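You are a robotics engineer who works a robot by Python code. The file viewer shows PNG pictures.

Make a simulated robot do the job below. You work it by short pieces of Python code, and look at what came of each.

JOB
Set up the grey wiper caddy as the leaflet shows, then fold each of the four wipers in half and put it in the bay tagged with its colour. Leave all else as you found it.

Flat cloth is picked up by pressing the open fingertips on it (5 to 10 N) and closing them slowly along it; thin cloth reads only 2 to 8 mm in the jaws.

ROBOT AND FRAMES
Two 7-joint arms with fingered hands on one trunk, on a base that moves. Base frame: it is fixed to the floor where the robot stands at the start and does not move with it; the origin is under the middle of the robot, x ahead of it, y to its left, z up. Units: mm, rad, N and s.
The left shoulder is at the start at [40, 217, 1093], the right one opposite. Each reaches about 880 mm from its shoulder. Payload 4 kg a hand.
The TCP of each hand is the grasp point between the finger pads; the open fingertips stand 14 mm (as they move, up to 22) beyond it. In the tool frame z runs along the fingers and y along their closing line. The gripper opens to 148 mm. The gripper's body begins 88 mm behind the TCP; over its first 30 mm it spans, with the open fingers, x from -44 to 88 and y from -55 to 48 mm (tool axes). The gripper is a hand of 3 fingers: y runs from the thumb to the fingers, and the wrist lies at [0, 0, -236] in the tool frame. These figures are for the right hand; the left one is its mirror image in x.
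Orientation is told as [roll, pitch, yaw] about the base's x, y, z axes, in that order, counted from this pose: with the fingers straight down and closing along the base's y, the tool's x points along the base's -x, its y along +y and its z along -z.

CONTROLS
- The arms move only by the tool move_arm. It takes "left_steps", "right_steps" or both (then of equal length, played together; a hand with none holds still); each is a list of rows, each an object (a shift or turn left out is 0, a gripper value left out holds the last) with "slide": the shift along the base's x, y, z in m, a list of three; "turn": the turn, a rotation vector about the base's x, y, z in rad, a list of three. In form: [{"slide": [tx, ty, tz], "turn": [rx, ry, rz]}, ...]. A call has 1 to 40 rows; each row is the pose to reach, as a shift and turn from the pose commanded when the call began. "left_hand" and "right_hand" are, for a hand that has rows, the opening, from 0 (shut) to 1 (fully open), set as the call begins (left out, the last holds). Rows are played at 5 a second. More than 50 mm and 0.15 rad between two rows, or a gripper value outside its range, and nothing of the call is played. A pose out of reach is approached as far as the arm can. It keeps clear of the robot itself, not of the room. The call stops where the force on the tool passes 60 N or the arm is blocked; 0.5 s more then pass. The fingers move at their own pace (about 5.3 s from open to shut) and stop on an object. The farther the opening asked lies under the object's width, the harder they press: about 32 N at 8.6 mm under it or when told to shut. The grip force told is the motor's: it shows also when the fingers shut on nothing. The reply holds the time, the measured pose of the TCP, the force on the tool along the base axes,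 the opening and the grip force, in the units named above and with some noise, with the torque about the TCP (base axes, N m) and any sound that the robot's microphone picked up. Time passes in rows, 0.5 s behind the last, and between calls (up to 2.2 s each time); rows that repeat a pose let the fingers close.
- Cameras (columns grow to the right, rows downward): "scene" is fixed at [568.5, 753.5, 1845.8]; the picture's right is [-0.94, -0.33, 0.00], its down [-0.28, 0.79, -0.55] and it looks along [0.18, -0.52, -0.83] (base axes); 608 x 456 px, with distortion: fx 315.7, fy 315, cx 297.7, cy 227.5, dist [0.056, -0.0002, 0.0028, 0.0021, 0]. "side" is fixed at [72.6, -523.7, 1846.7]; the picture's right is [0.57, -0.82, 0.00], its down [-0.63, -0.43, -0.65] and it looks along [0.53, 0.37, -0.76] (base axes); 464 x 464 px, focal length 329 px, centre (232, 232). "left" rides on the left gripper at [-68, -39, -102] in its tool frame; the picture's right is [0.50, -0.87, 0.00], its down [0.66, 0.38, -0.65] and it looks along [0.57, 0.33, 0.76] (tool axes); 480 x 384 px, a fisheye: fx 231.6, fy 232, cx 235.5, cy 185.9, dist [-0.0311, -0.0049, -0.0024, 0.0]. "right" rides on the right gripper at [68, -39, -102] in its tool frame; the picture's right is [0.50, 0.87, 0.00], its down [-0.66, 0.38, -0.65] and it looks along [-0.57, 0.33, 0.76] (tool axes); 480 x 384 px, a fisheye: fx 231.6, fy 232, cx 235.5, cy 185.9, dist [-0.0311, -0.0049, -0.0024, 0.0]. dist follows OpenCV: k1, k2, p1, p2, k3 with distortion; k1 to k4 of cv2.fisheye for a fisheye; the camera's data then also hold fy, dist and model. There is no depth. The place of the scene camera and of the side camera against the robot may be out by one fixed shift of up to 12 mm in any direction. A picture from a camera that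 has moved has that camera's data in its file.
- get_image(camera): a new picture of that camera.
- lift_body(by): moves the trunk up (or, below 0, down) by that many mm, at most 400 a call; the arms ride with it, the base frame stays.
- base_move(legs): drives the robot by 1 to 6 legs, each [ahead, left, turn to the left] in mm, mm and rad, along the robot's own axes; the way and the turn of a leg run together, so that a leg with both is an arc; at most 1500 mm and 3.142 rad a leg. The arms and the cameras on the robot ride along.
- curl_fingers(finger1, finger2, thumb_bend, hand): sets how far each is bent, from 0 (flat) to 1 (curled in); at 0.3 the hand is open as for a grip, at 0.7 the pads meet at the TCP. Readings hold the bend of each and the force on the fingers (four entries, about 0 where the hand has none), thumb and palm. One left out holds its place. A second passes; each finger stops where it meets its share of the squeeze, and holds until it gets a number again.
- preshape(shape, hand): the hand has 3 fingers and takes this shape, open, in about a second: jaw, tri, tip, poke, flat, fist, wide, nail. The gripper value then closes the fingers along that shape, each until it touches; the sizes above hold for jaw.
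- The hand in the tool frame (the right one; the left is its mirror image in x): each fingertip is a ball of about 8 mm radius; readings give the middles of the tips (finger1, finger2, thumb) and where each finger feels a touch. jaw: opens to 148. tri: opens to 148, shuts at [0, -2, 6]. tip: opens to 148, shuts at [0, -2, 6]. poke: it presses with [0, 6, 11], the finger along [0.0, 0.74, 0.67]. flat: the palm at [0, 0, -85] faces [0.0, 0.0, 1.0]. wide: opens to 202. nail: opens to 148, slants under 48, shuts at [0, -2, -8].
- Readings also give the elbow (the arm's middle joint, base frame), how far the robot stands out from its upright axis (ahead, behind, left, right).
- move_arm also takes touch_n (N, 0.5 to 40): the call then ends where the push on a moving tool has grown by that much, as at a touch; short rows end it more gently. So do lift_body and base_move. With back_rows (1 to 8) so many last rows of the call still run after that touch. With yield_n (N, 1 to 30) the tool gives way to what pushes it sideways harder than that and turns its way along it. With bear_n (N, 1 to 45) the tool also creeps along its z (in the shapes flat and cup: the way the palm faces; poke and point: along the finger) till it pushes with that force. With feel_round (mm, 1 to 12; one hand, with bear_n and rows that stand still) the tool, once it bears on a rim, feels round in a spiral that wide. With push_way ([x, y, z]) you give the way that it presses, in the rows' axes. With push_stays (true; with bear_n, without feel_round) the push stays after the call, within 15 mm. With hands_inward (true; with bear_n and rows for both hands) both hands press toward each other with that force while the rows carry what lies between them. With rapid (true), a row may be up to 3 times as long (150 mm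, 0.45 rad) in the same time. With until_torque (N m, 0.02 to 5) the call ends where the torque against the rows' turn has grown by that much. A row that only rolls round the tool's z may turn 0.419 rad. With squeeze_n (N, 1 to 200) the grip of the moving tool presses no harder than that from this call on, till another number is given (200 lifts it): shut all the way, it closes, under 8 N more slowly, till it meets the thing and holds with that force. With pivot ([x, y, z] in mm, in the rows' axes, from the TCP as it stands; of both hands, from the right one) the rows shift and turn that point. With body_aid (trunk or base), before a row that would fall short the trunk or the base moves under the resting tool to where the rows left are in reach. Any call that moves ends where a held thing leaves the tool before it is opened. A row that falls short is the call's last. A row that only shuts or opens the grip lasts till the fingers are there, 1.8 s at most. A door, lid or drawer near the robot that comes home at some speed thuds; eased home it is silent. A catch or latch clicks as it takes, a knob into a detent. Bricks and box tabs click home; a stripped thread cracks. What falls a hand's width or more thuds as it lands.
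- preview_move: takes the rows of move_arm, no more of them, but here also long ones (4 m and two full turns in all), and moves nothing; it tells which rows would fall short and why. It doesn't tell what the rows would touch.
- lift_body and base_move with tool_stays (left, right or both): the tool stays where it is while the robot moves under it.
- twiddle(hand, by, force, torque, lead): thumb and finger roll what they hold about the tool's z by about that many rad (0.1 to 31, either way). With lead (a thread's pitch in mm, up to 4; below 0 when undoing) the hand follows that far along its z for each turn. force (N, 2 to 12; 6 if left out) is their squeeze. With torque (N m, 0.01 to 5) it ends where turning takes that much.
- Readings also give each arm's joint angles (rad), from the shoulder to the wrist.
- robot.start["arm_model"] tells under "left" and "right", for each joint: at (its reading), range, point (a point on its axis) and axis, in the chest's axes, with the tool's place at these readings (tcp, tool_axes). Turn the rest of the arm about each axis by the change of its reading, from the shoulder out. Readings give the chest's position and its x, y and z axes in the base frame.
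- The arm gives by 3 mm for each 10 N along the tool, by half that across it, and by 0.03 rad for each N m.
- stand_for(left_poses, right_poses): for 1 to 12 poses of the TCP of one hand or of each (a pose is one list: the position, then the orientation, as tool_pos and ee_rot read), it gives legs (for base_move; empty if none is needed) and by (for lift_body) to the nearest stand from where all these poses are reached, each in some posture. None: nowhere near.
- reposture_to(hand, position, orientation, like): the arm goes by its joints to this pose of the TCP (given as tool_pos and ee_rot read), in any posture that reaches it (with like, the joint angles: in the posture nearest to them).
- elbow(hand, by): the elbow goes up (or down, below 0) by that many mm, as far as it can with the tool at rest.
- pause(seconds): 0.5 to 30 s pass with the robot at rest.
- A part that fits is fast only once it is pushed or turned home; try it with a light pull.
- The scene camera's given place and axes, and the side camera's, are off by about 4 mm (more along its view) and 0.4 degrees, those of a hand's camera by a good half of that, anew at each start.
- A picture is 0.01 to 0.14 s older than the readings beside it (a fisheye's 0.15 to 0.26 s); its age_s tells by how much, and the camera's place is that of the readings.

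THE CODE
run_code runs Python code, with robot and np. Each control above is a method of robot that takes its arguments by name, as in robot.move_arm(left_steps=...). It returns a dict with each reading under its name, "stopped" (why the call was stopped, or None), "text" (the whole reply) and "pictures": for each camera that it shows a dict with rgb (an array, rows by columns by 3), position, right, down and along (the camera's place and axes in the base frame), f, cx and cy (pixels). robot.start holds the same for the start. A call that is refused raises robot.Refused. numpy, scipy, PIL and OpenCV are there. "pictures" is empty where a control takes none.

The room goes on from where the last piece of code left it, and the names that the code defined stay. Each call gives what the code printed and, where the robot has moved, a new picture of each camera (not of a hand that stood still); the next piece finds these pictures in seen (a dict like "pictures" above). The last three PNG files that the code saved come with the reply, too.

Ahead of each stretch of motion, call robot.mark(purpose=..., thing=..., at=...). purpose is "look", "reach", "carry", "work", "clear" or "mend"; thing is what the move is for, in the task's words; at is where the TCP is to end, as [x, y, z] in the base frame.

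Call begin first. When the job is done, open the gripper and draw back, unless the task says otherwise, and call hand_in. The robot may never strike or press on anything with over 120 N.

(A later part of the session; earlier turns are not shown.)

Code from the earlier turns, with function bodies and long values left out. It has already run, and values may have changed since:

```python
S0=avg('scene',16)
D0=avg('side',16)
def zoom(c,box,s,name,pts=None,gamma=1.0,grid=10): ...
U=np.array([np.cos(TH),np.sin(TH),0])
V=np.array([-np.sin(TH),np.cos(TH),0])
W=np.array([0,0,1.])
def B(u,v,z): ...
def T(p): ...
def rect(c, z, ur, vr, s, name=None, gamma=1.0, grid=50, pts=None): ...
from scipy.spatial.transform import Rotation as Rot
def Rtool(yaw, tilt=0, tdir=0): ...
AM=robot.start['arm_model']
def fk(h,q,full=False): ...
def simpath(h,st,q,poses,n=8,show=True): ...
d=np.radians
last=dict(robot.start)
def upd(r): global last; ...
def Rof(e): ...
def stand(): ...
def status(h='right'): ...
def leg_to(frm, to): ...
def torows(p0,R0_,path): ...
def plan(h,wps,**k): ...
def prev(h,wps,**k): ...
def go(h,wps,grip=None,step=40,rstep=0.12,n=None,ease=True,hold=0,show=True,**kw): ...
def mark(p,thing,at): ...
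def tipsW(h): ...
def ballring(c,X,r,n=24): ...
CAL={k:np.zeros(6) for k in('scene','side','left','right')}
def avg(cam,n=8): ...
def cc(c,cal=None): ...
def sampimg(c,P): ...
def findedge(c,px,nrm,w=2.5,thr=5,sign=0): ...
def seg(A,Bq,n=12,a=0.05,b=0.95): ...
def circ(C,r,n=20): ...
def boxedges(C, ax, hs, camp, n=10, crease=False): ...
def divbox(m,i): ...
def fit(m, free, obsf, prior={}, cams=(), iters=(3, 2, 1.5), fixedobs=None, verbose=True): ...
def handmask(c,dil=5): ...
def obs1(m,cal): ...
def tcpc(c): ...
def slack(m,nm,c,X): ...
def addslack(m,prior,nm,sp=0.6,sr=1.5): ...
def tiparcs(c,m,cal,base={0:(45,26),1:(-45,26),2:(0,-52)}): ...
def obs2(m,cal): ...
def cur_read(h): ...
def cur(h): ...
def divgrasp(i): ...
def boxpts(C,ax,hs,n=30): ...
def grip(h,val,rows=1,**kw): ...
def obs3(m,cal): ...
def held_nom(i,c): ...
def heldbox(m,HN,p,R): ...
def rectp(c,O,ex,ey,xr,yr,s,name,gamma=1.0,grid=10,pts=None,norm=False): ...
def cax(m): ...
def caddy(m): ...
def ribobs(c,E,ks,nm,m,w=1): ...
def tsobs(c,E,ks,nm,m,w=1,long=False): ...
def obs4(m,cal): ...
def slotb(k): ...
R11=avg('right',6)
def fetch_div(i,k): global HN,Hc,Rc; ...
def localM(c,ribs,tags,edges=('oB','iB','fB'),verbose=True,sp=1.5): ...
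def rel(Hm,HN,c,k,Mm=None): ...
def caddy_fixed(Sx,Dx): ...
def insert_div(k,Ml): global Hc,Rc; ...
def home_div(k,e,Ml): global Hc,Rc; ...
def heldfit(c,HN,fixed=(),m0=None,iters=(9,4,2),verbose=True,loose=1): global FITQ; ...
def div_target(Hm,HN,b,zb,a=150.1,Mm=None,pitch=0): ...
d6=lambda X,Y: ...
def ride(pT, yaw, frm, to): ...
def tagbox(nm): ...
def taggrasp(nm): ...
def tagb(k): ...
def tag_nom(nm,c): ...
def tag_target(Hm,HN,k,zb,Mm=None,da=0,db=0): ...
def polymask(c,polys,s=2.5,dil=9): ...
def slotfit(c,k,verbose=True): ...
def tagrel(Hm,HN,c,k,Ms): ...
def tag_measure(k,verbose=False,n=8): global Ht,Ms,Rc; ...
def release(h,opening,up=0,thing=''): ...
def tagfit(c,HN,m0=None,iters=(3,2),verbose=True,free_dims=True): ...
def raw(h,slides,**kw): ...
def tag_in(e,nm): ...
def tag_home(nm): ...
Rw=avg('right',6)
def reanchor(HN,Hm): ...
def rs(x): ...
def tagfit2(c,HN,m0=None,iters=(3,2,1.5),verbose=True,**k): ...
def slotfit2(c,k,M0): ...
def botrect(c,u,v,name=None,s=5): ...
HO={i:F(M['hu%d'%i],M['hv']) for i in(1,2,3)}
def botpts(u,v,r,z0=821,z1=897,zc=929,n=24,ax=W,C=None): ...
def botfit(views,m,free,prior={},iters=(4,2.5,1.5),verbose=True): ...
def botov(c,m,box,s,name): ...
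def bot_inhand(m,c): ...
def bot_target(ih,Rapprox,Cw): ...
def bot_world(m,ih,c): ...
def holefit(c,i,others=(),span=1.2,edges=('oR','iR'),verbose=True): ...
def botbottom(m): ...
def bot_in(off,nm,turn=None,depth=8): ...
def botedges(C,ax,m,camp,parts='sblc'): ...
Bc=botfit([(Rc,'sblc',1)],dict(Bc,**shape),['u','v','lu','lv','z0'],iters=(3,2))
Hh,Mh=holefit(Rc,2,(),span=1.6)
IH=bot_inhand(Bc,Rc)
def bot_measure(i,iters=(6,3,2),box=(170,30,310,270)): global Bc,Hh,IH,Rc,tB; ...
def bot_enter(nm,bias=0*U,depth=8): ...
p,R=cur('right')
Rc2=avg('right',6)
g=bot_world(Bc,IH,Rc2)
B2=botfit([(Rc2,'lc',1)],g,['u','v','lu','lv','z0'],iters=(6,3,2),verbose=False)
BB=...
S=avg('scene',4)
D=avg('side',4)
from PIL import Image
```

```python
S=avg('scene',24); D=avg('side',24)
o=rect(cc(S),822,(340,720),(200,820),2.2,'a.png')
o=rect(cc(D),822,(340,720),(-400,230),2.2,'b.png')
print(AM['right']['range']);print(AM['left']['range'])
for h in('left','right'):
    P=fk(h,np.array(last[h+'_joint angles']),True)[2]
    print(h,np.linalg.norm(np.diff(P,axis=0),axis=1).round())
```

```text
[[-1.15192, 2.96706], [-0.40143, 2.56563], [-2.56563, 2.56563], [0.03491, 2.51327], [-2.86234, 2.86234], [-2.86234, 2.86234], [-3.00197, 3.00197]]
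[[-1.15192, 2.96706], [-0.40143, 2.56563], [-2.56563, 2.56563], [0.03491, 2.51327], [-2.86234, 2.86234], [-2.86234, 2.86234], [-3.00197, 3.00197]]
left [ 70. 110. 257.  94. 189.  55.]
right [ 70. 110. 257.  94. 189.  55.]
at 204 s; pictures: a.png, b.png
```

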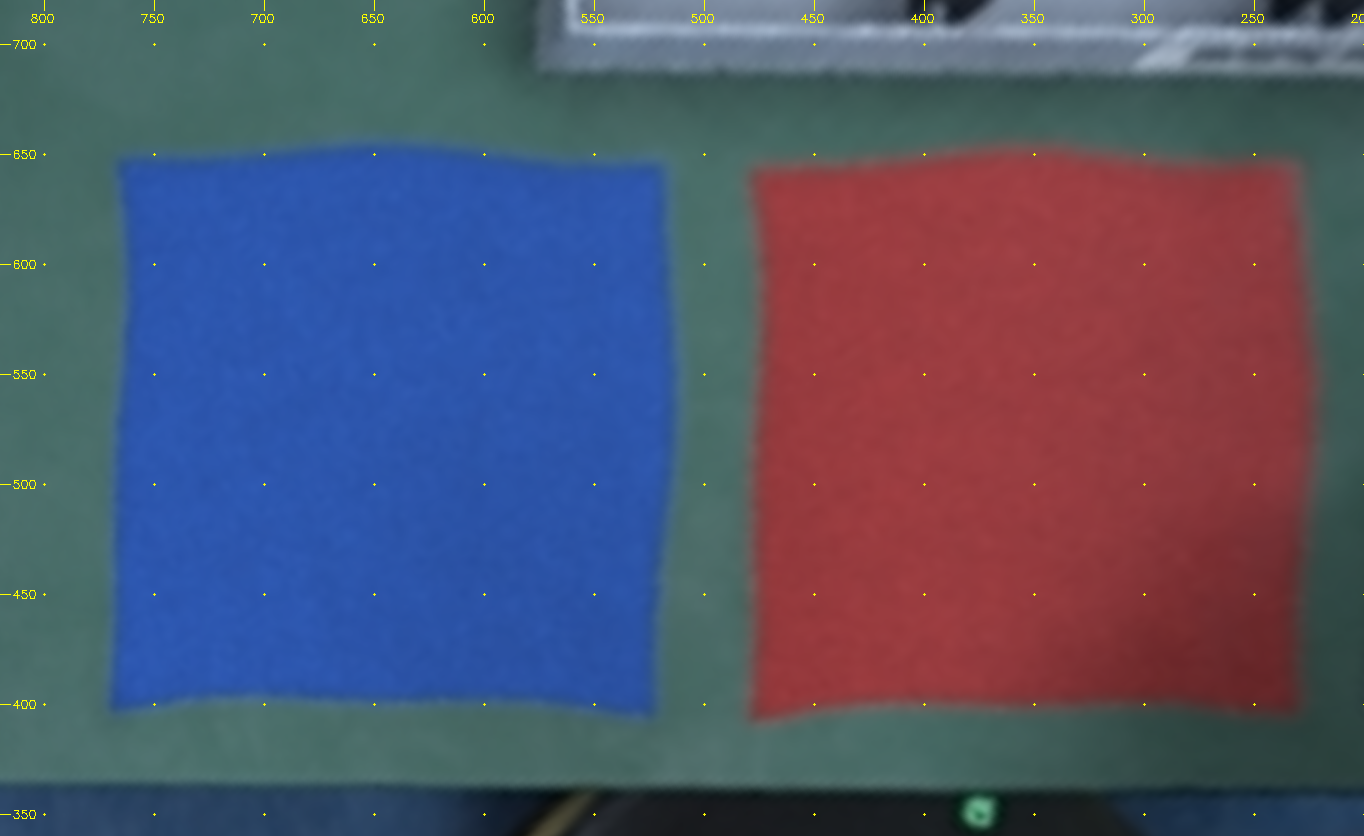

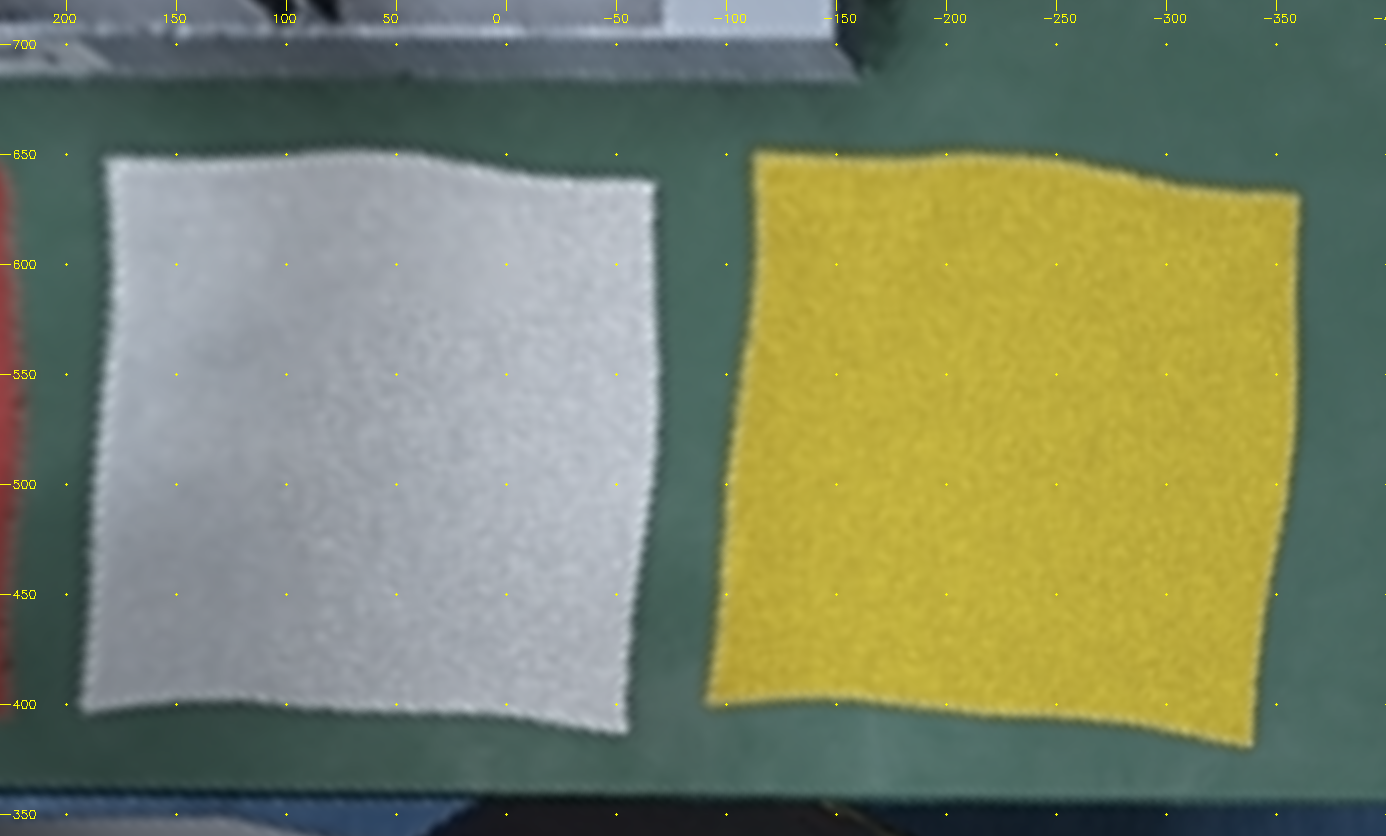

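```python
qR=np.array(last['right_joint angles']);p,R=cur('right')
st0=(*stand(),1093.7)
Rg=Rtool(0,d(30),0)
def tcp_for(c,Rg): return c-6*Rg[:,2]+2.5*Rg[:,1]
pg=tcp_for(B(BB['u'],BB['v'],894),Rg);print(T(pg))
q=simpath('right',st0,qR,[('up',p+80*W,R)])
for vc in (100,30,-30,-100):
    q=simpath('right',(172,vc,90,1093.7),q,[('stay %d'%vc,p+80*W,R)],n=2)
for vc in (-30,-60,-100,-140):
    print(vc)
    q2=simpath('right',(172,vc,90,1093.7),q,[('s',p+80*W,R),('pre',pg+80*W,Rg),('g',pg,Rg),('lift',pg+60*W-20*U-50*V,Rg),('mid',B(850,-200,985),Rg),('h3',B(730,-125,960),Rg),('in',B(730,-125,899),Rg)])
```

```text
[1130.4   -99.03  899.2 ]
up err 0/0 [ 2.01  1.7   0.77  1.69  0.95  2.74 -1.18] sw 476 elbow [ 745.  129. 1085.]
stay 100 err 0/0 [ 2.13  1.46  0.77  1.89  1.02  2.44 -1.04] sw 431 elbow [ 753.  139. 1123.]
stay 30 err 0/0 [ 2.06  1.22  0.94  2.05  1.09  2.18 -0.88] sw 392 elbow [ 739.  146. 1159.]
stay -30 err 0/0 [ 1.94  1.05  1.08  2.16  1.13  2.08 -0.77] sw 366 elbow [ 717.  148. 1167.]
stay -100 err 0/0 [ 1.8   0.86  1.18  2.23  1.16  2.03 -0.61] sw 346 elbow [ 681.  145. 1156.]
-30
s err 0/0 [ 1.95  1.05  1.07  2.16  1.13  2.07 -0.77] sw 366 elbow [ 717.  148. 1168.]
pre err 0/0 [1.47 1.59 0.92 0.46 1.95 1.67 0.71] sw 640 elbow [ 752.  -23. 1117.]
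g err 0/0 [1.76 1.49 1.39 0.58 1.44 1.32 0.65] sw 634 elbow [ 754.    6. 1101.]
lift err 0/0 [1.63 1.56 1.11 0.66 1.69 1.64 0.48] sw 628 elbow [ 753.  -17. 1107.]
mid err 0/0 [ 1.93  1.28  1.    1.97  1.12  2.24 -0.85] sw 412 elbow [ 744.   75. 1139.]
h3 err 17/17 [ 2.03  1.08  0.99  2.48  1.01  2.18 -1.24] sw 277 elbow [ 721.  132. 1177.]
in err 37/37 [ 1.95  1.12  1.3   2.48  1.29  2.06 -1.26] sw 277 elbow [ 729.  125. 1152.]
-60
s err 0/0 [ 1.88  0.97  1.13  2.19  1.15  2.05 -0.7 ] sw 356 elbow [ 703.  148. 1165.]
pre err 0/0 [1.48 1.5  0.99 0.55 1.84 1.68 0.7 ] sw 636 elbow [ 753.  -23. 1112.]
g err 0/0 [1.56 1.41 1.53 0.64 1.49 1.35 0.66] sw 630 elbow [ 753.    3. 1096.]
lift err 0/0 [1.53 1.47 1.24 0.74 1.65 1.65 0.47] sw 622 elbow [ 754.  -17. 1105.]
mid err 0/0 [ 1.82  1.2   1.09  2.03  1.11  2.24 -0.82] sw 398 elbow [ 738.   74. 1136.]
h3 err 43/43 [ 1.91  0.99  1.08  2.48  1.01  2.18 -1.18] sw 277 elbow [ 707.  139. 1169.]
in err 66/66 [ 1.81  1.02  1.41  2.48  1.3   2.08 -1.2 ] sw 277 elbow [ 714.  134. 1139.]
-100
s err 0/0 [ 1.8   0.86  1.18  2.23  1.16  2.03 -0.61] sw 346 elbow [ 681.  145. 1156.]
pre err 0/0 [1.45 1.42 1.03 0.6  1.8  1.69 0.73] sw 633 elbow [ 752.  -33. 1107.]
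g err 0/0 [1.37 1.33 1.57 0.69 1.58 1.4  0.7 ] sw 626 elbow [ 749.   -8. 1084.]
lift err 0/0 [1.42 1.38 1.31 0.82 1.65 1.68 0.49] sw 615 elbow [ 752.  -24. 1097.]
mid err 0/0 [ 1.74  1.1   1.15  2.09  1.12  2.21 -0.76] sw 382 elbow [ 725.   73. 1132.]
h3 err 70/70 [ 1.8   0.85  1.15  2.48  1.03  2.15 -1.05] sw 277 elbow [ 679.  148. 1158.]
in err 96/96 [ 1.66  0.87  1.5   2.48  1.31  2.11 -1.08] sw 277 elbow [ 685.  148. 1118.]
-140
s err 0/0 [ 1.72  0.75  1.22  2.25  1.16  2.03 -0.51] sw 340 elbow [ 656.  139. 1143.]
pre err 0/0 [1.42 1.35 1.01 0.62 1.8  1.7  0.79] sw 632 elbow [ 749.  -50. 1104.]
g err 0/0 [1.25 1.26 1.52 0.7  1.67 1.46 0.77] sw 625 elbow [ 745.  -27. 1071.]
lift err 0/0 [1.33 1.31 1.32 0.86 1.68 1.72 0.54] sw 611 elbow [ 748.  -39. 1087.]
mid err 0/0 [ 1.67  0.99  1.19  2.14  1.12  2.2  -0.68] sw 370 elbow [ 708.   71. 1125.]
h3 err 83/83 [ 1.69  0.7   1.2   2.48  1.04  2.14 -0.9 ] sw 277 elbow [ 643.  154. 1139.]
in err 111/111 [ 1.53  0.69  1.53  2.48  1.3   2.15 -0.92] sw 277 elbow [ 644.  157. 1087.]
at 204 s; pictures: none, as the robot has not moved
```

```python
p,R=cur('right')
for vc,tl,yh in ((20,32,15),(10,32,15),(0,31,20)):
    to=(172,vc,90);yw=np.arctan2(BB['v']-(vc+40),BB['u']-389)
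    Rg=Rtool(yw,d(tl),yw);pg=tcp_for(B(BB['u'],BB['v'],893),Rg);Rh=Rtool(d(yh),d(tl),d(yh))
    pre=pg+82*W-12*U
    pr,_=ride(T(pre),0,stand(),to)
    print(vc,np.degrees(yw),T(pr))
    q=simpath('right',st0,qR,[('up',p+80*W,R),('pre',pr,Rg)])
    q2=simpath('right',(*to,1093.7),q,[('g',pg,Rg),('lift',pg+50*W-20*U-30*V,Rg),('mid',B(880,-205,975),Rg),('h3',B(730,-125,960),Rh),('in',B(730,-125,899),Rh)])
```

```text
20 -12.243185738150146 [1117.03   43.95  980.09]
up err 0/0 [ 2.01  1.7   0.77  1.69  0.95  2.74 -1.18] sw 476 elbow [ 745.  129. 1085.]
pre err 0/0 [2.11 1.5  0.67 0.66 1.58 1.54 0.75] sw 629 elbow [ 752.  194. 1120.]
g err 0/0 [2.21 1.52 1.04 0.57 1.33 1.19 0.88] sw 635 elbow [ 753.   41. 1104.]
lift err 0/0 [2.13 1.51 0.83 0.72 1.52 1.43 0.68] sw 624 elbow [ 753.   44. 1112.]
mid err 0/0 [ 2.39  1.27  0.74  1.83  1.36  1.75 -0.42] sw 446 elbow [ 742.  100. 1177.]
h3 err 0/0 [ 2.82  1.06  0.47  2.35  1.04  1.93 -1.48] sw 314 elbow [ 713.   82. 1261.]
in err 0/0 [ 2.86  1.19  0.57  2.37  1.22  1.91 -1.59] sw 307 elbow [ 733.   64. 1218.]
10 -11.5060927188291 [1117.05   53.92  980.09]
up err 0/0 [ 2.01  1.7   0.77  1.69  0.95  2.74 -1.18] sw 476 elbow [ 745.  129. 1085.]
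pre err 0/0 [2.11 1.46 0.75 0.69 1.52 1.51 0.73] sw 626 elbow [ 752.  205. 1124.]
g err 0/0 [2.16 1.49 1.14 0.6  1.3  1.17 0.86] sw 633 elbow [ 754.   40. 1107.]
lift err 0/0 [2.11 1.48 0.9  0.75 1.49 1.41 0.67] sw 622 elbow [ 753.   44. 1116.]
mid err 0/0 [ 2.34  1.25  0.79  1.85  1.36  1.76 -0.43] sw 441 elbow [ 740.   99. 1177.]
h3 err 0/0 [ 2.76  1.06  0.52  2.37  1.05  1.94 -1.48] sw 308 elbow [ 713.   83. 1259.]
in err 0/0 [ 2.79  1.18  0.65  2.4   1.23  1.92 -1.58] sw 301 elbow [ 732.   64. 1217.]
0 -10.765119024284003 [1117.15   63.87  980.14]
up err 0/0 [ 2.01  1.7   0.77  1.69  0.95  2.74 -1.18] sw 476 elbow [ 745.  129. 1085.]
pre err 0/0 [2.1  1.46 0.73 0.66 1.52 1.54 0.75] sw 629 elbow [ 752.  205. 1125.]
g err 0/0 [2.14 1.49 1.15 0.57 1.28 1.2  0.88] sw 634 elbow [ 754.   31. 1107.]
lift err 0/0 [2.1  1.47 0.91 0.73 1.47 1.44 0.67] sw 623 elbow [ 753.   36. 1117.]
mid err 0/0 [ 2.34  1.22  0.81  1.85  1.34  1.74 -0.42] sw 440 elbow [ 738.   96. 1183.]
h3 err 0/0 [ 2.77  1.02  0.54  2.36  1.02  1.88 -1.51] sw 312 elbow [ 706.   74. 1271.]
in err 0/0 [ 2.81  1.15  0.65  2.38  1.21  1.86 -1.61] sw 305 elbow [ 728.   55. 1229.]
at 204 s; pictures: none, as the robot has not moved
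```

```python
to=(172,10,90);yw=d(-11.5)
Rg=Rtool(yw,d(32),yw);pg=tcp_for(B(BB['u'],BB['v'],893),Rg)
pre=pg+82*W-12*U
pr,_=ride(T(pre),0,stand(),to)
p,R=cur('right')
wps=[(p+45*W,R),(p+88*W+12*U+6*V,R),(pr+4*W-130*U-65*V,Rtool(d(-6),d(31),d(-6))),(pr,Rg)]
r=prev('right',wps,step=42)
mark('reach','brown bottle',pre)
r=go('right',wps,step=42)
r=upd(robot.base_move(legs=[leg_to(stand(),to)]));status('right')
r=upd(robot.pause(seconds=0.5)) if False else None
```

```text
12 every row is in reach
right fingertips at the last pose, as now bent (base frame): [[1066.0, -276.0, 959.0], [1111.0, -302.0, 992.0], [1062.0, -335.0, 975.0]]
["right joints allow a turn about the tool's z of: [2.269, -3.665]"]
right t 206.7 T [1117.6   55.3  979.9] zdir [ 0.52 -0.1  -0.85] ydir [0.2  0.98 0.  ] F [ 0.1 -1.3 -1.4] tq [ 0.13 -0.09  0.09] gap 56.2 gf 0.0 stop None
   q [1.87 1.5  0.86 0.7  1.62 1.59 0.7 ] elb [ 754.  204. 1116.] tips [[31.3, 17.7, 6.1], [-31.2, 18.0, 6.3], [-0.5, -36.2, 6.5]] stand [170.9 167.7  89.7] chestz 1094.5
right t 208.9 T [1119.8  -96.2  980.1] zdir [ 0.52 -0.1  -0.85] ydir [0.19 0.98 0.  ] F [ 0.3 -1.2 -1.8] tq [ 0.11 -0.11  0.07] gap 56.2 gf 0.1 stop None
   q [1.87 1.49 0.86 0.71 1.62 1.59 0.7 ] elb [ 756.   50. 1116.] tips [[31.3, 17.7, 6.1], [-31.2, 18.0, 6.3], [-0.5, -36.2, 6.5]] stand [175.   10.2  90.3] chestz 1094.5
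at 209 s; pictures: scene, right, left, side
```

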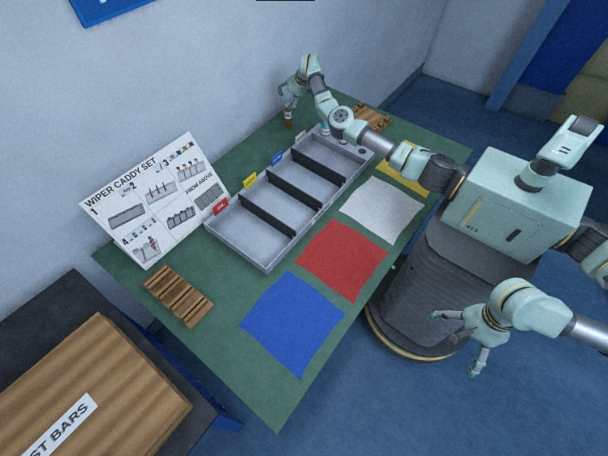

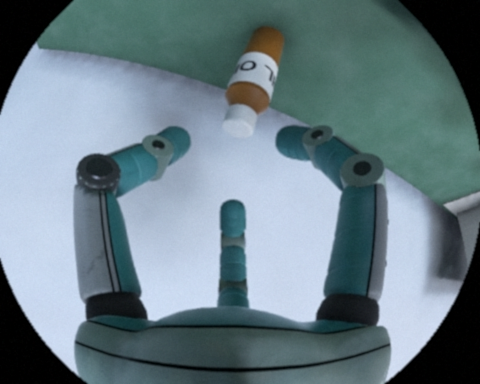

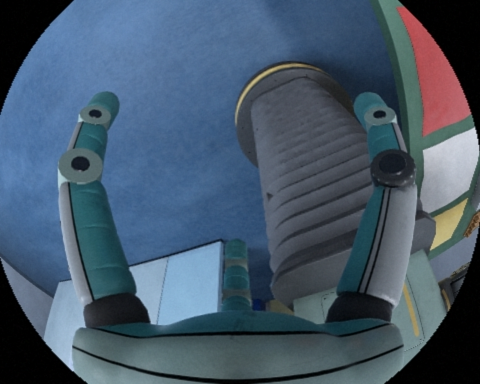

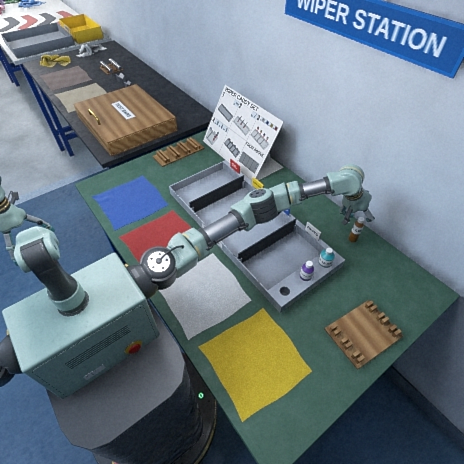

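```python
Rc=avg('right',8);S=avg('scene',8);D=avg('side',8)
B2=botfit([(Rc,'sblc',1),(S,'sb',0.5),(D,'sb',0.5)],dict(BB),['u','v','R'],iters=(6,3,2))
print({k:round(float(v),1) for k,v in B2.items()})
botov(Rc,B2,(200,10,310,150),7,'a.png')
```

```text
{'u': '1132.4±0.1', 'v': '-100.4±0.1', 'R': '16.6±0.1'}
{('ri', ('side', -1)): (11, -0.01), ('ri', ('sideL', -1)): (8, 0.22), ('ri', ('side', 1)): (11, 0.11), ('ri', ('sideL', 1)): (9, -0.47), ('ri', 'bot'): (15, 0.18), ('ri', 'l0'): (13, 0.13), ('ri', 'l1'): (13, -0.04), ('ri', 'cap0'): (8, -1.51), ('ri', ('capS', -1)): (5, 0.22), ('ri', ('capS', 1)): (5, -0.23), ('sc', ('side', -1)): (10, 0.04), ('sc', ('sideL', -1)): (10, 0.19), ('sc', ('side', 1)): (11, -0.01), ('sc', ('sideL', 1)): (10, 0.29), ('sc', 'bot'): (15, 0.19), ('si', ('side', -1)): (11, -0.62), ('si', ('sideL', -1)): (9, -0.12), ('si', ('side', 1)): (10, -0.25), ('si', ('sideL', 1)): (8, -0.15), ('si', 'bot'): (15, 0.49)}
{'u': 1132.4, 'v': -100.4, 'z0': 821.0, 'R': 16.6, 'dl': 0.4, 'zs': 93.0, 'zl0': 51.1, 'zl1': 90.2, 'zc': 123.0, 'zc0': 109.0, 'rc': 10.8, 'zp': 74.0, 'lu': 0.0, 'lv': 0.0}
at 209 s; pictures: a.png
```

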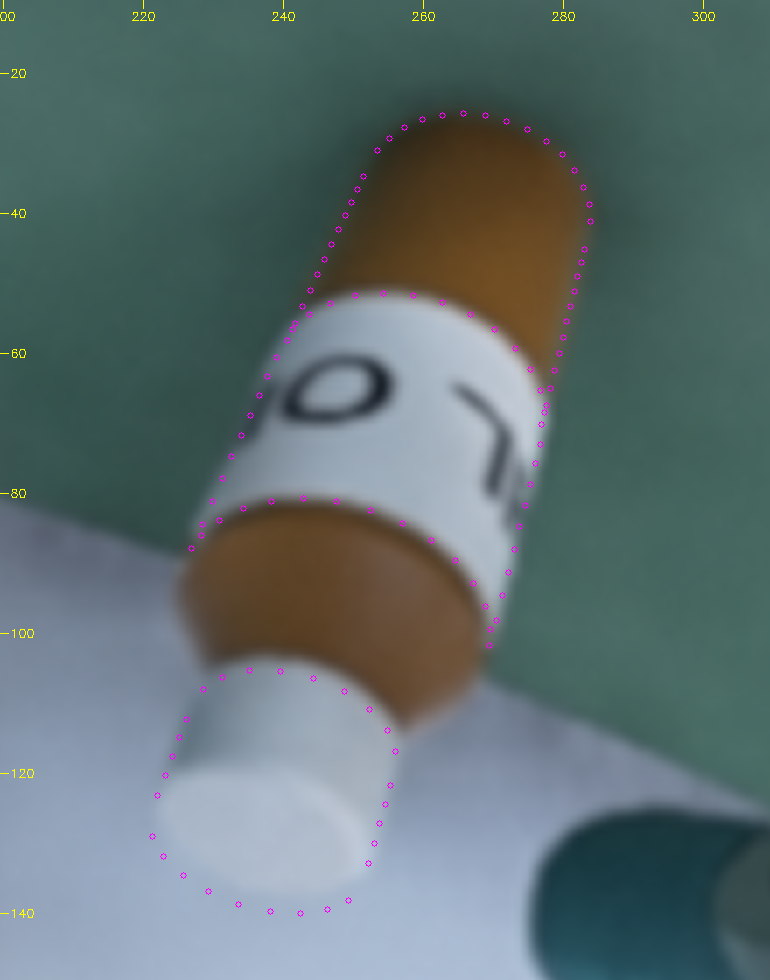

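```python
pg=tcp_for(B(B2['u'],B2['v'],893),Rg)
mark('reach','brown bottle',pg)
r=go('right',[(pg+55*W-1*U,Rg),(pg,Rg)],step=28,hold=2)
Rc=avg('right',8)
B3=botfit([(Rc,'sblc',1)],dict(B2,zc=121,zc0=108),['u','v','R','dl','zl0','zl1','zc','zc0','rc'],prior={'u':(B2['u'],1.0),'v':(B2['v'],1.0)} if False else {},iters=(5,3,2))
print({k:round(float(v),1) for k,v in B3.items()})
botov(Rc,B3,(170,30,310,270),4,'a.png')
```

```text
["right joints allow a turn about the tool's z of: [2.094, -3.665]"]
right t 211.0 T [1129.8  -97.6  897.8] zdir [ 0.52 -0.1  -0.85] ydir [ 0.2   0.98 -0.  ] F [ 1.8 -0.8 -1. ] tq [0.05 0.17 0.01] gap 56.2 gf 0.2 stop None
   q [2.02 1.49 1.22 0.65 1.37 1.21 0.8 ] elb [ 756.   48. 1106.] tips [[31.3, 17.7, 6.1], [-31.2, 18.0, 6.3], [-0.5, -36.2, 6.5]] stand [175.   10.3  90.3] chestz 1094.5
{'u': '1131.5±0.2', 'v': '-102.3±0.0', 'R': '16.2±0.1', 'dl': '0.7±0.1', 'zl0': '51.5±0.2', 'zl1': '89.6±0.1', 'zc': '120.1±0.1', 'zc0': '107.1±0.1', 'rc': '10.9±0.1'}
{('ri', ('side', -1)): (11, -0.28), ('ri', ('sideL', -1)): (10, -0.23), ('ri', ('side', 1)): (11, -0.06), ('ri', ('sideL', 1)): (10, -0.05), ('ri', 'bot'): (15, -0.11), ('ri', 'l0'): (13, 0.03), ('ri', 'l1'): (13, 0.01), ('ri', 'cap'): (9, 0.17), ('ri', 'cap0'): (9, 0.01), ('ri', ('capS', -1)): (5, 0.35), ('ri', ('capS', 1)): (5, 0.33)}
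{'u': 1131.5, 'v': -102.3, 'z0': 821.0, 'R': 16.2, 'dl': 0.7, 'zs': 93.0, 'zl0': 51.5, 'zl1': 89.6, 'zc': 120.1, 'zc0': 107.1, 'rc': 10.9, 'zp': 74.0, 'lu': 0.0, 'lv': 0.0}
at 211 s; pictures: scene, right, side, a.png
```

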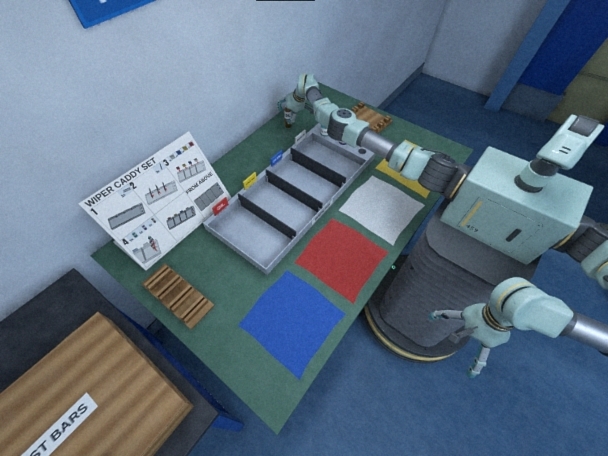

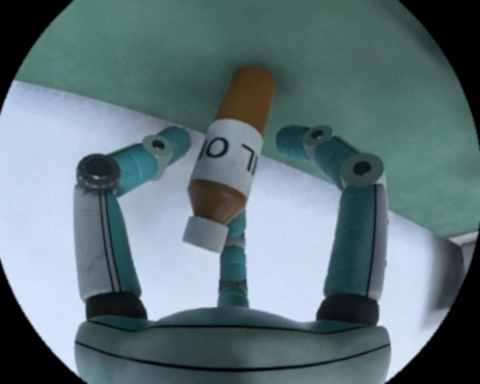

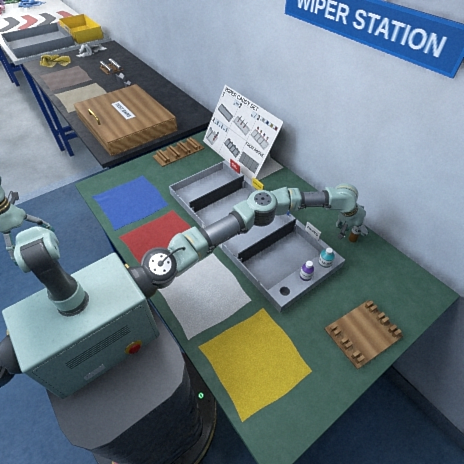

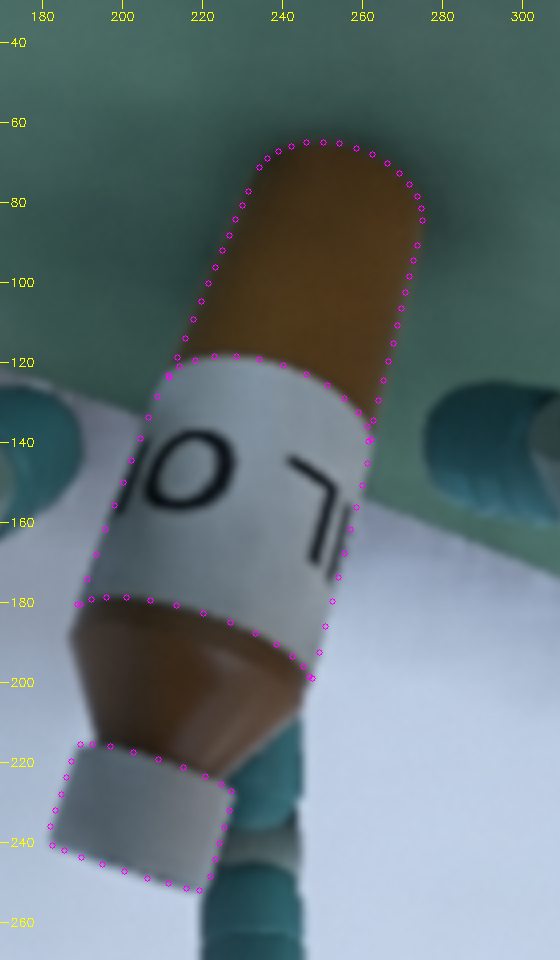

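```python
p,R=cur('right')
pg2=tcp_for(B(B3['u']+0.3,B3['v'],892.6),R);dv=pg2-p;print(T(dv))
mark('reach','brown bottle',pg2)
r=raw('right',[dv]*7,right_hand=0.0,squeeze_n=8)
print(last['right_finger forces'],last.get('right_touch'))
Rc=avg('right',8)
Bc=botfit([(Rc,'sblc',1)],dict(B3),['u','v','lu','lv','z0'],iters=(6,3,2))
print({k:round(float(v),1) for k,v in Bc.items()})
IH=bot_inhand(Bc,Rc);tB=last['clock']
botov(Rc,Bc,(170,30,310,270),4,'a.png')
```

```text
[-0.57 -1.61 -0.07]
right t 212.8 T [1128.9 -100.1  898. ] zdir [ 0.52 -0.1  -0.85] ydir [ 0.2   0.98 -0.  ] F [ 0.6 -0.9 -1.3] tq [0.03 0.02 0.02] gap 34.4 gf 7.9 stop None
   q [2.01 1.49 1.21 0.66 1.38 1.22 0.79] elb [ 756.   48. 1106.] tips [[20.9, 12.2, 5.1], [-21.2, 12.8, 5.5], [-1.3, -22.8, 5.5]] stand [175.   10.3  90.3] chestz 1094.5
[5.5, 5.5, 0.0, 0.0, 7.0, 0.0] [[17.3, 9.1, 7.2], [-17.3, 10.2, 3.4], [0.3, -16.4, 5.7]]
{'u': '1130.9±0.2', 'v': '-101.0±0.0', 'lu': '-31.6±2.5', 'lv': '24.7±1.0', 'z0': '821.3±0.1'}
{('ri', ('side', -1)): (10, 0.09), ('ri', ('sideL', -1)): (7, -0.22), ('ri', ('side', 1)): (11, -0.0), ('ri', ('sideL', 1)): (9, -0.2), ('ri', 'bot'): (15, -0.01), ('ri', 'l0'): (11, -0.0), ('ri', 'l1'): (13, -0.1), ('ri', 'cap'): (9, 0.45), ('ri', 'cap0'): (9, 0.08), ('ri', ('capS', -1)): (5, 0.18), ('ri', ('capS', 1)): (5, 0.1)}
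{'u': 1130.9, 'v': -101.0, 'z0': 821.3, 'R': 16.2, 'dl': 0.7, 'zs': 93.0, 'zl0': 51.5, 'zl1': 89.6, 'zc': 120.1, 'zc0': 107.1, 'rc': 10.9, 'zp': 74.0, 'lu': -31.6, 'lv': 24.7}
at 213 s; pictures: scene, right, side, a.png
```

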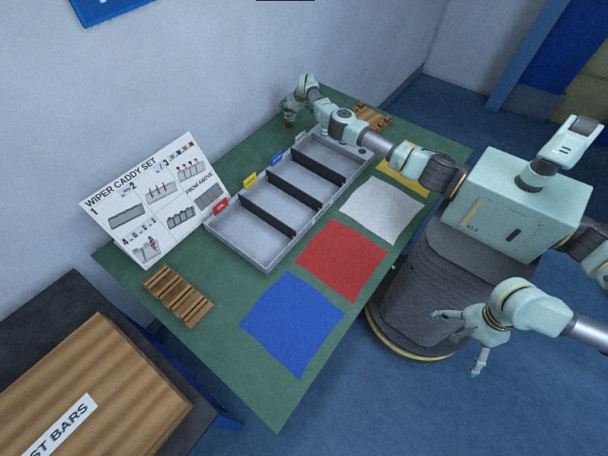

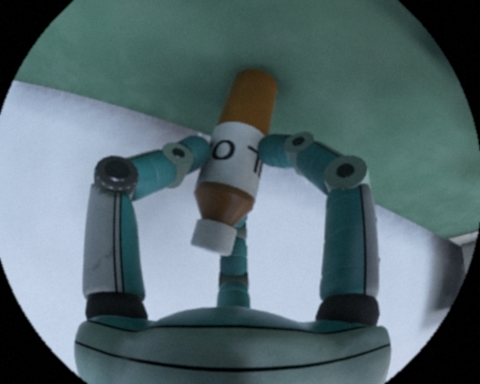

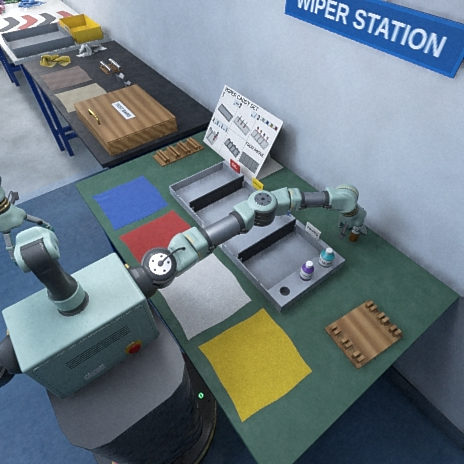

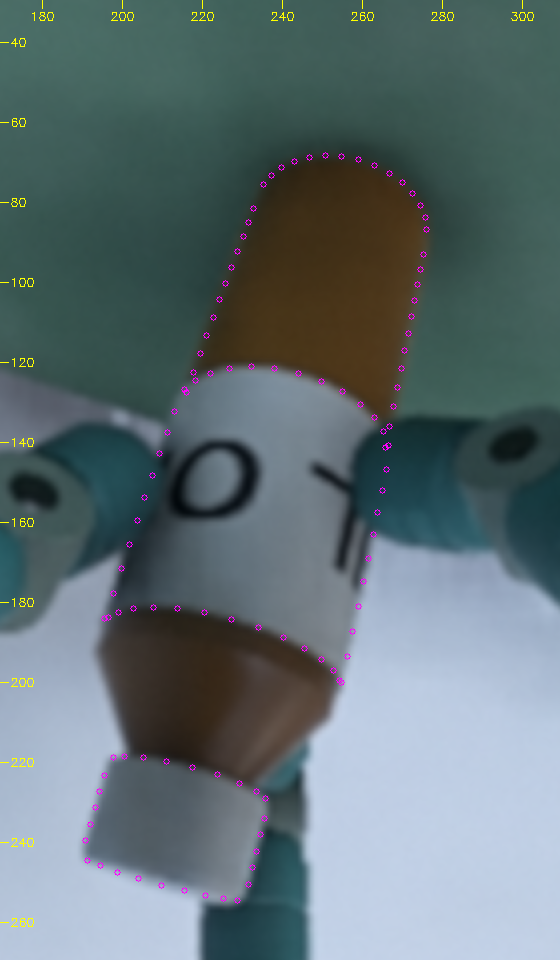

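```python
p,R=cur('right')
Rh=Rtool(d(12),d(32),d(12))
pt,Rt=bot_target(IH,Rh,HO[3]+B(-1.0,0,18));print(T(pt),T(Rt[:,2]))
def slerp(Ra,Rb,s): return Rot.from_rotvec(Rot.from_matrix(Rb@Ra.T).as_rotvec()*s).as_matrix()@Ra
wps=[(p+30*W-5*U-3*V,R),(B(1040,-165,975),slerp(R,Rt,0.2)),(B(935,-192,988),slerp(R,Rt,0.45)),(B(830,-190,988),slerp(R,Rt,0.7)),(pt+18*W-22*V+8*U,slerp(R,Rt,0.95)),(pt,Rt)]
prev('right',wps,step=38,hold=3)
mark('carry','brown bottle',pt-58*W)
r=go('right',wps,step=38,hold=3)
bot_measure(3)
```

```text
[ 730.29 -125.15  959.52] [ 0.48  0.12 -0.87]
18 every row is in reach
right fingertips at the last pose, as now bent (base frame): [[640.0, -336.0, 945.0], [676.0, -339.0, 966.0], [654.0, -373.0, 955.0]]
["right joints allow a turn about the tool's z of: [4.887, -1.571]"]
right t 216.5 T [ 730.  -125.8  960.2] zdir [ 0.48  0.12 -0.87] ydir [-0.2   0.98  0.02] F [ 0.1 -1.8 -3.2] tq [ 0.28 -0.17  0.15] gap 33.7 gf 7.9 stop None
   q [ 2.46  1.26  0.6   2.35  0.8   2.37 -1.64] elb [ 743.   91. 1184.] tips [[20.9, 12.2, 5.1], [-20.9, 11.4, 5.2], [-0.2, -23.6, 6.0]] stand [175.   10.3  90.3] chestz 1094.1
dt 3.7 lean -9.1 -6.8 creep lean -5.1 -6.5 creep bottom [ 0.4   0.16 -0.22] hole [ 731.75 -126.37  864.72] off [ 1.03  0.73 18.51]
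at 217 s; pictures: scene, right, side, a.png
```

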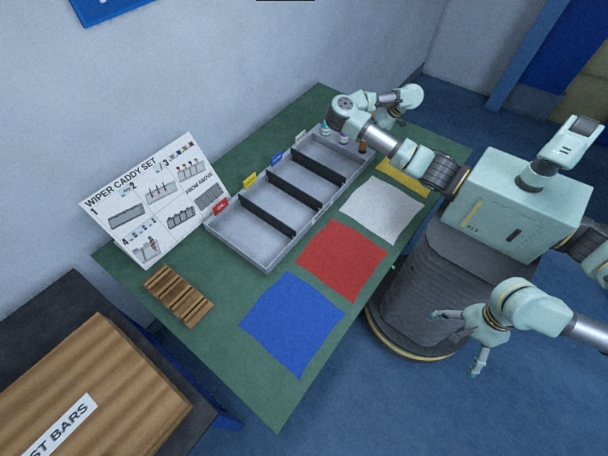

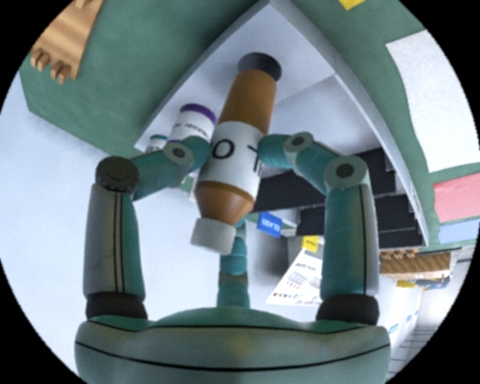

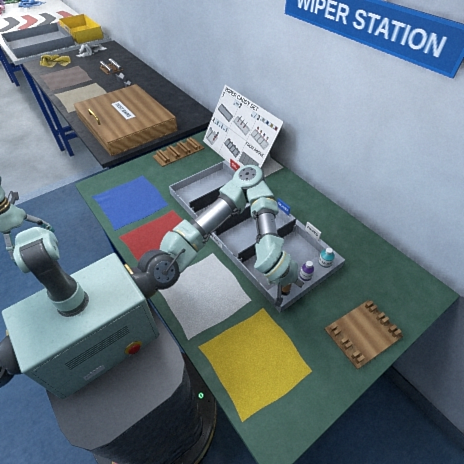

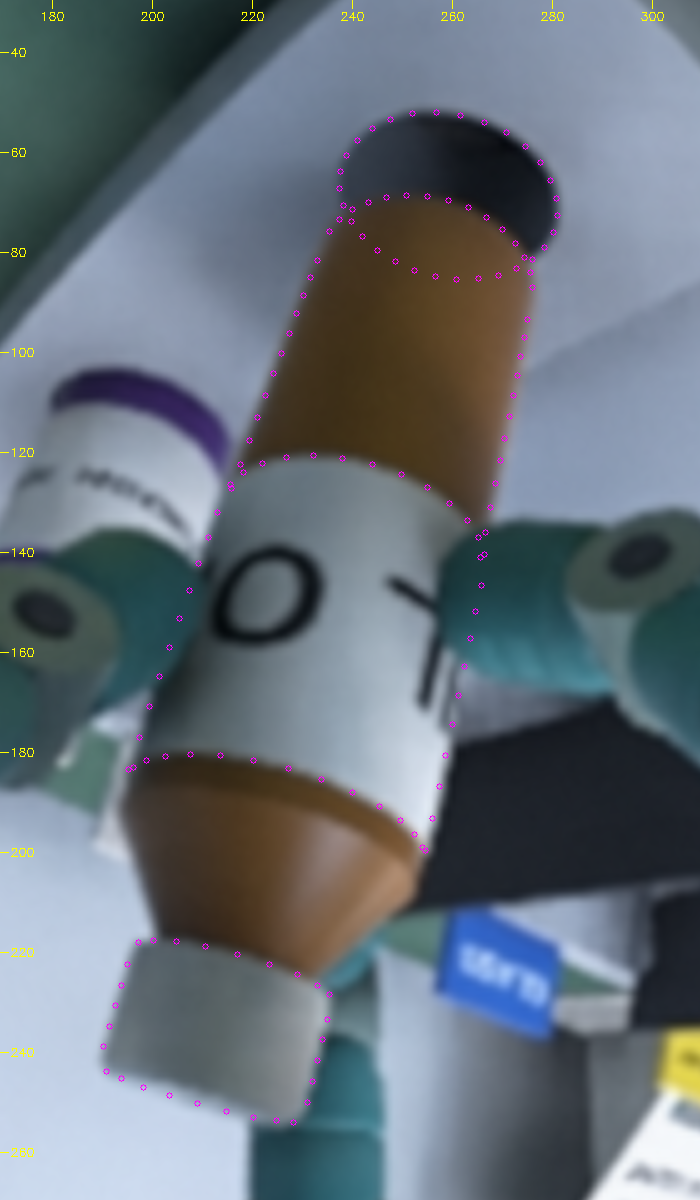

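```python
bot_enter('brown bottle')
print(last['stopped'])
```

```text
right t 218.7 T [ 729.7 -125.3  933.6] zdir [ 0.48  0.11 -0.87] ydir [-0.2   0.98  0.01] F [ 0.1 -1.2 -3.1] tq [ 0.15 -0.14  0.08] gap 33.7 gf 7.7 stop None
   q [ 2.39  1.29  0.74  2.37  0.91  2.3  -1.62] elb [ 747.   90. 1171.] tips [[20.9, 12.2, 5.1], [-20.9, 11.4, 5.2], [-0.2, -23.6, 6.0]] stand [175.   10.3  90.3] chestz 1094.1
moved [ -0.35   0.44 -26.57] asked [ -0.33  -0.21 -26.49]
None
at 219 s; pictures: scene, right, side
```

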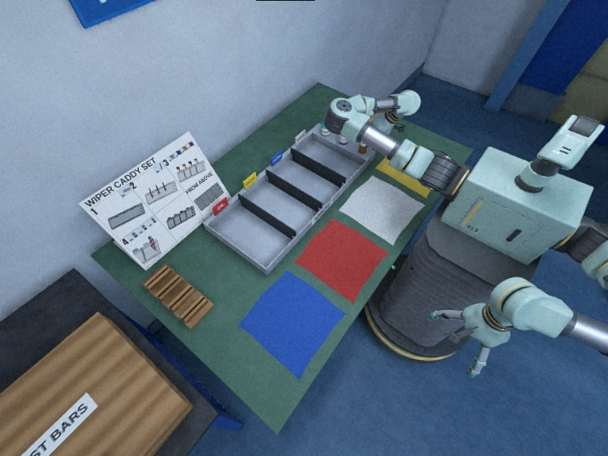

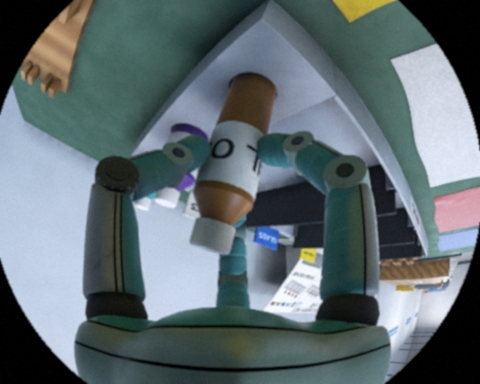

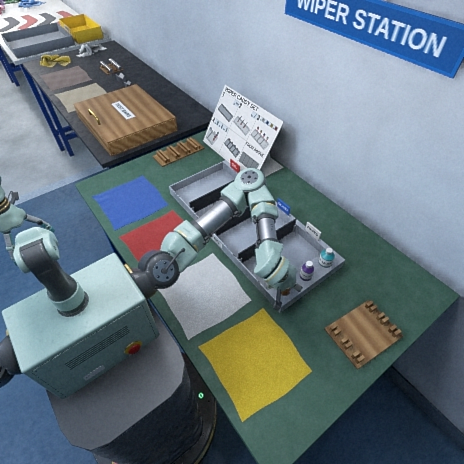

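```python
p,R=cur('right')
mark('carry','brown bottle',p-33*W)
r=raw('right',[-z*W for z in (5,10,15,20,24,27,29.5,31.5,33,34.5,36)],touch_n=5)
p2,_=cur('right');print(T(p2-p), T(p2+R@IH[0]))
```

```text
["stopped in row 11 (right hand): the force on the tool changed by as much as was asked; the commanded pose now lies on the row's line, as far along as the tool got"]
right t 221.5 T [ 730.1 -125.6  902. ] zdir [ 0.48  0.11 -0.87] ydir [-0.2   0.98  0.01] F [ 0.3 -2.  -2. ] tq [ 0.21 -0.09  0.13] gap 34.0 gf 7.9 stop stopped in row 11 (right hand): the force on the tool changed by as much as was asked; the commanded pose now lies on the row's line, as far along as the tool got
   q [ 2.36  1.31  0.88  2.38  1.05  2.21 -1.6 ] elb [ 749.   86. 1158.] tips [[20.9, 12.2, 5.1], [-22.1, 10.7, 4.5], [-0.2, -23.6, 6.0]] stand [175.   10.3  90.2] chestz 1094.1
[  0.4   -0.31 -31.6 ] [ 732.13 -125.98  825.04]
at 222 s; pictures: scene, right, side
```

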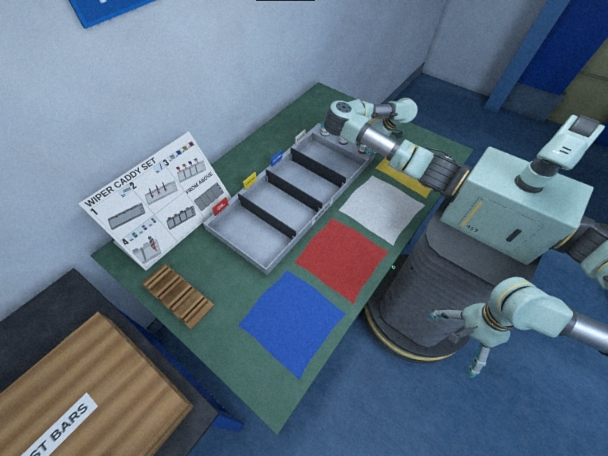

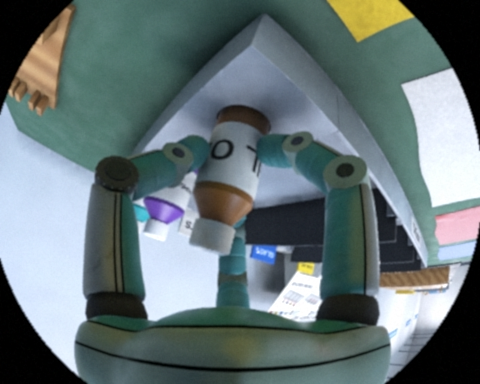

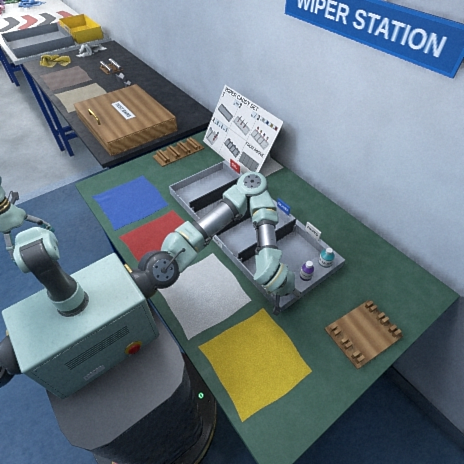

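```python
Rc=avg('right',6);Lc=avg('left',6)
zoom(Rc,(60,80,420,340),3,'a.png',grid=20)
zoom(Lc,(40,60,440,340),3,'b.png',grid=20)
print(CAL)
```

```text
{'scene': array([-12.69,  -6.33,   6.89,   3.71,   9.22,  -3.19]), 'side': array([ 5.11, -4.74,  8.24, -1.83,  4.56,  1.22]), 'left': array([0., 0., 0., 0., 0., 0.]), 'right': array([ 1.26, -0.32, -3.13, -0.79,  3.4 ,  1.86])}
at 222 s; pictures: a.png, b.png
```

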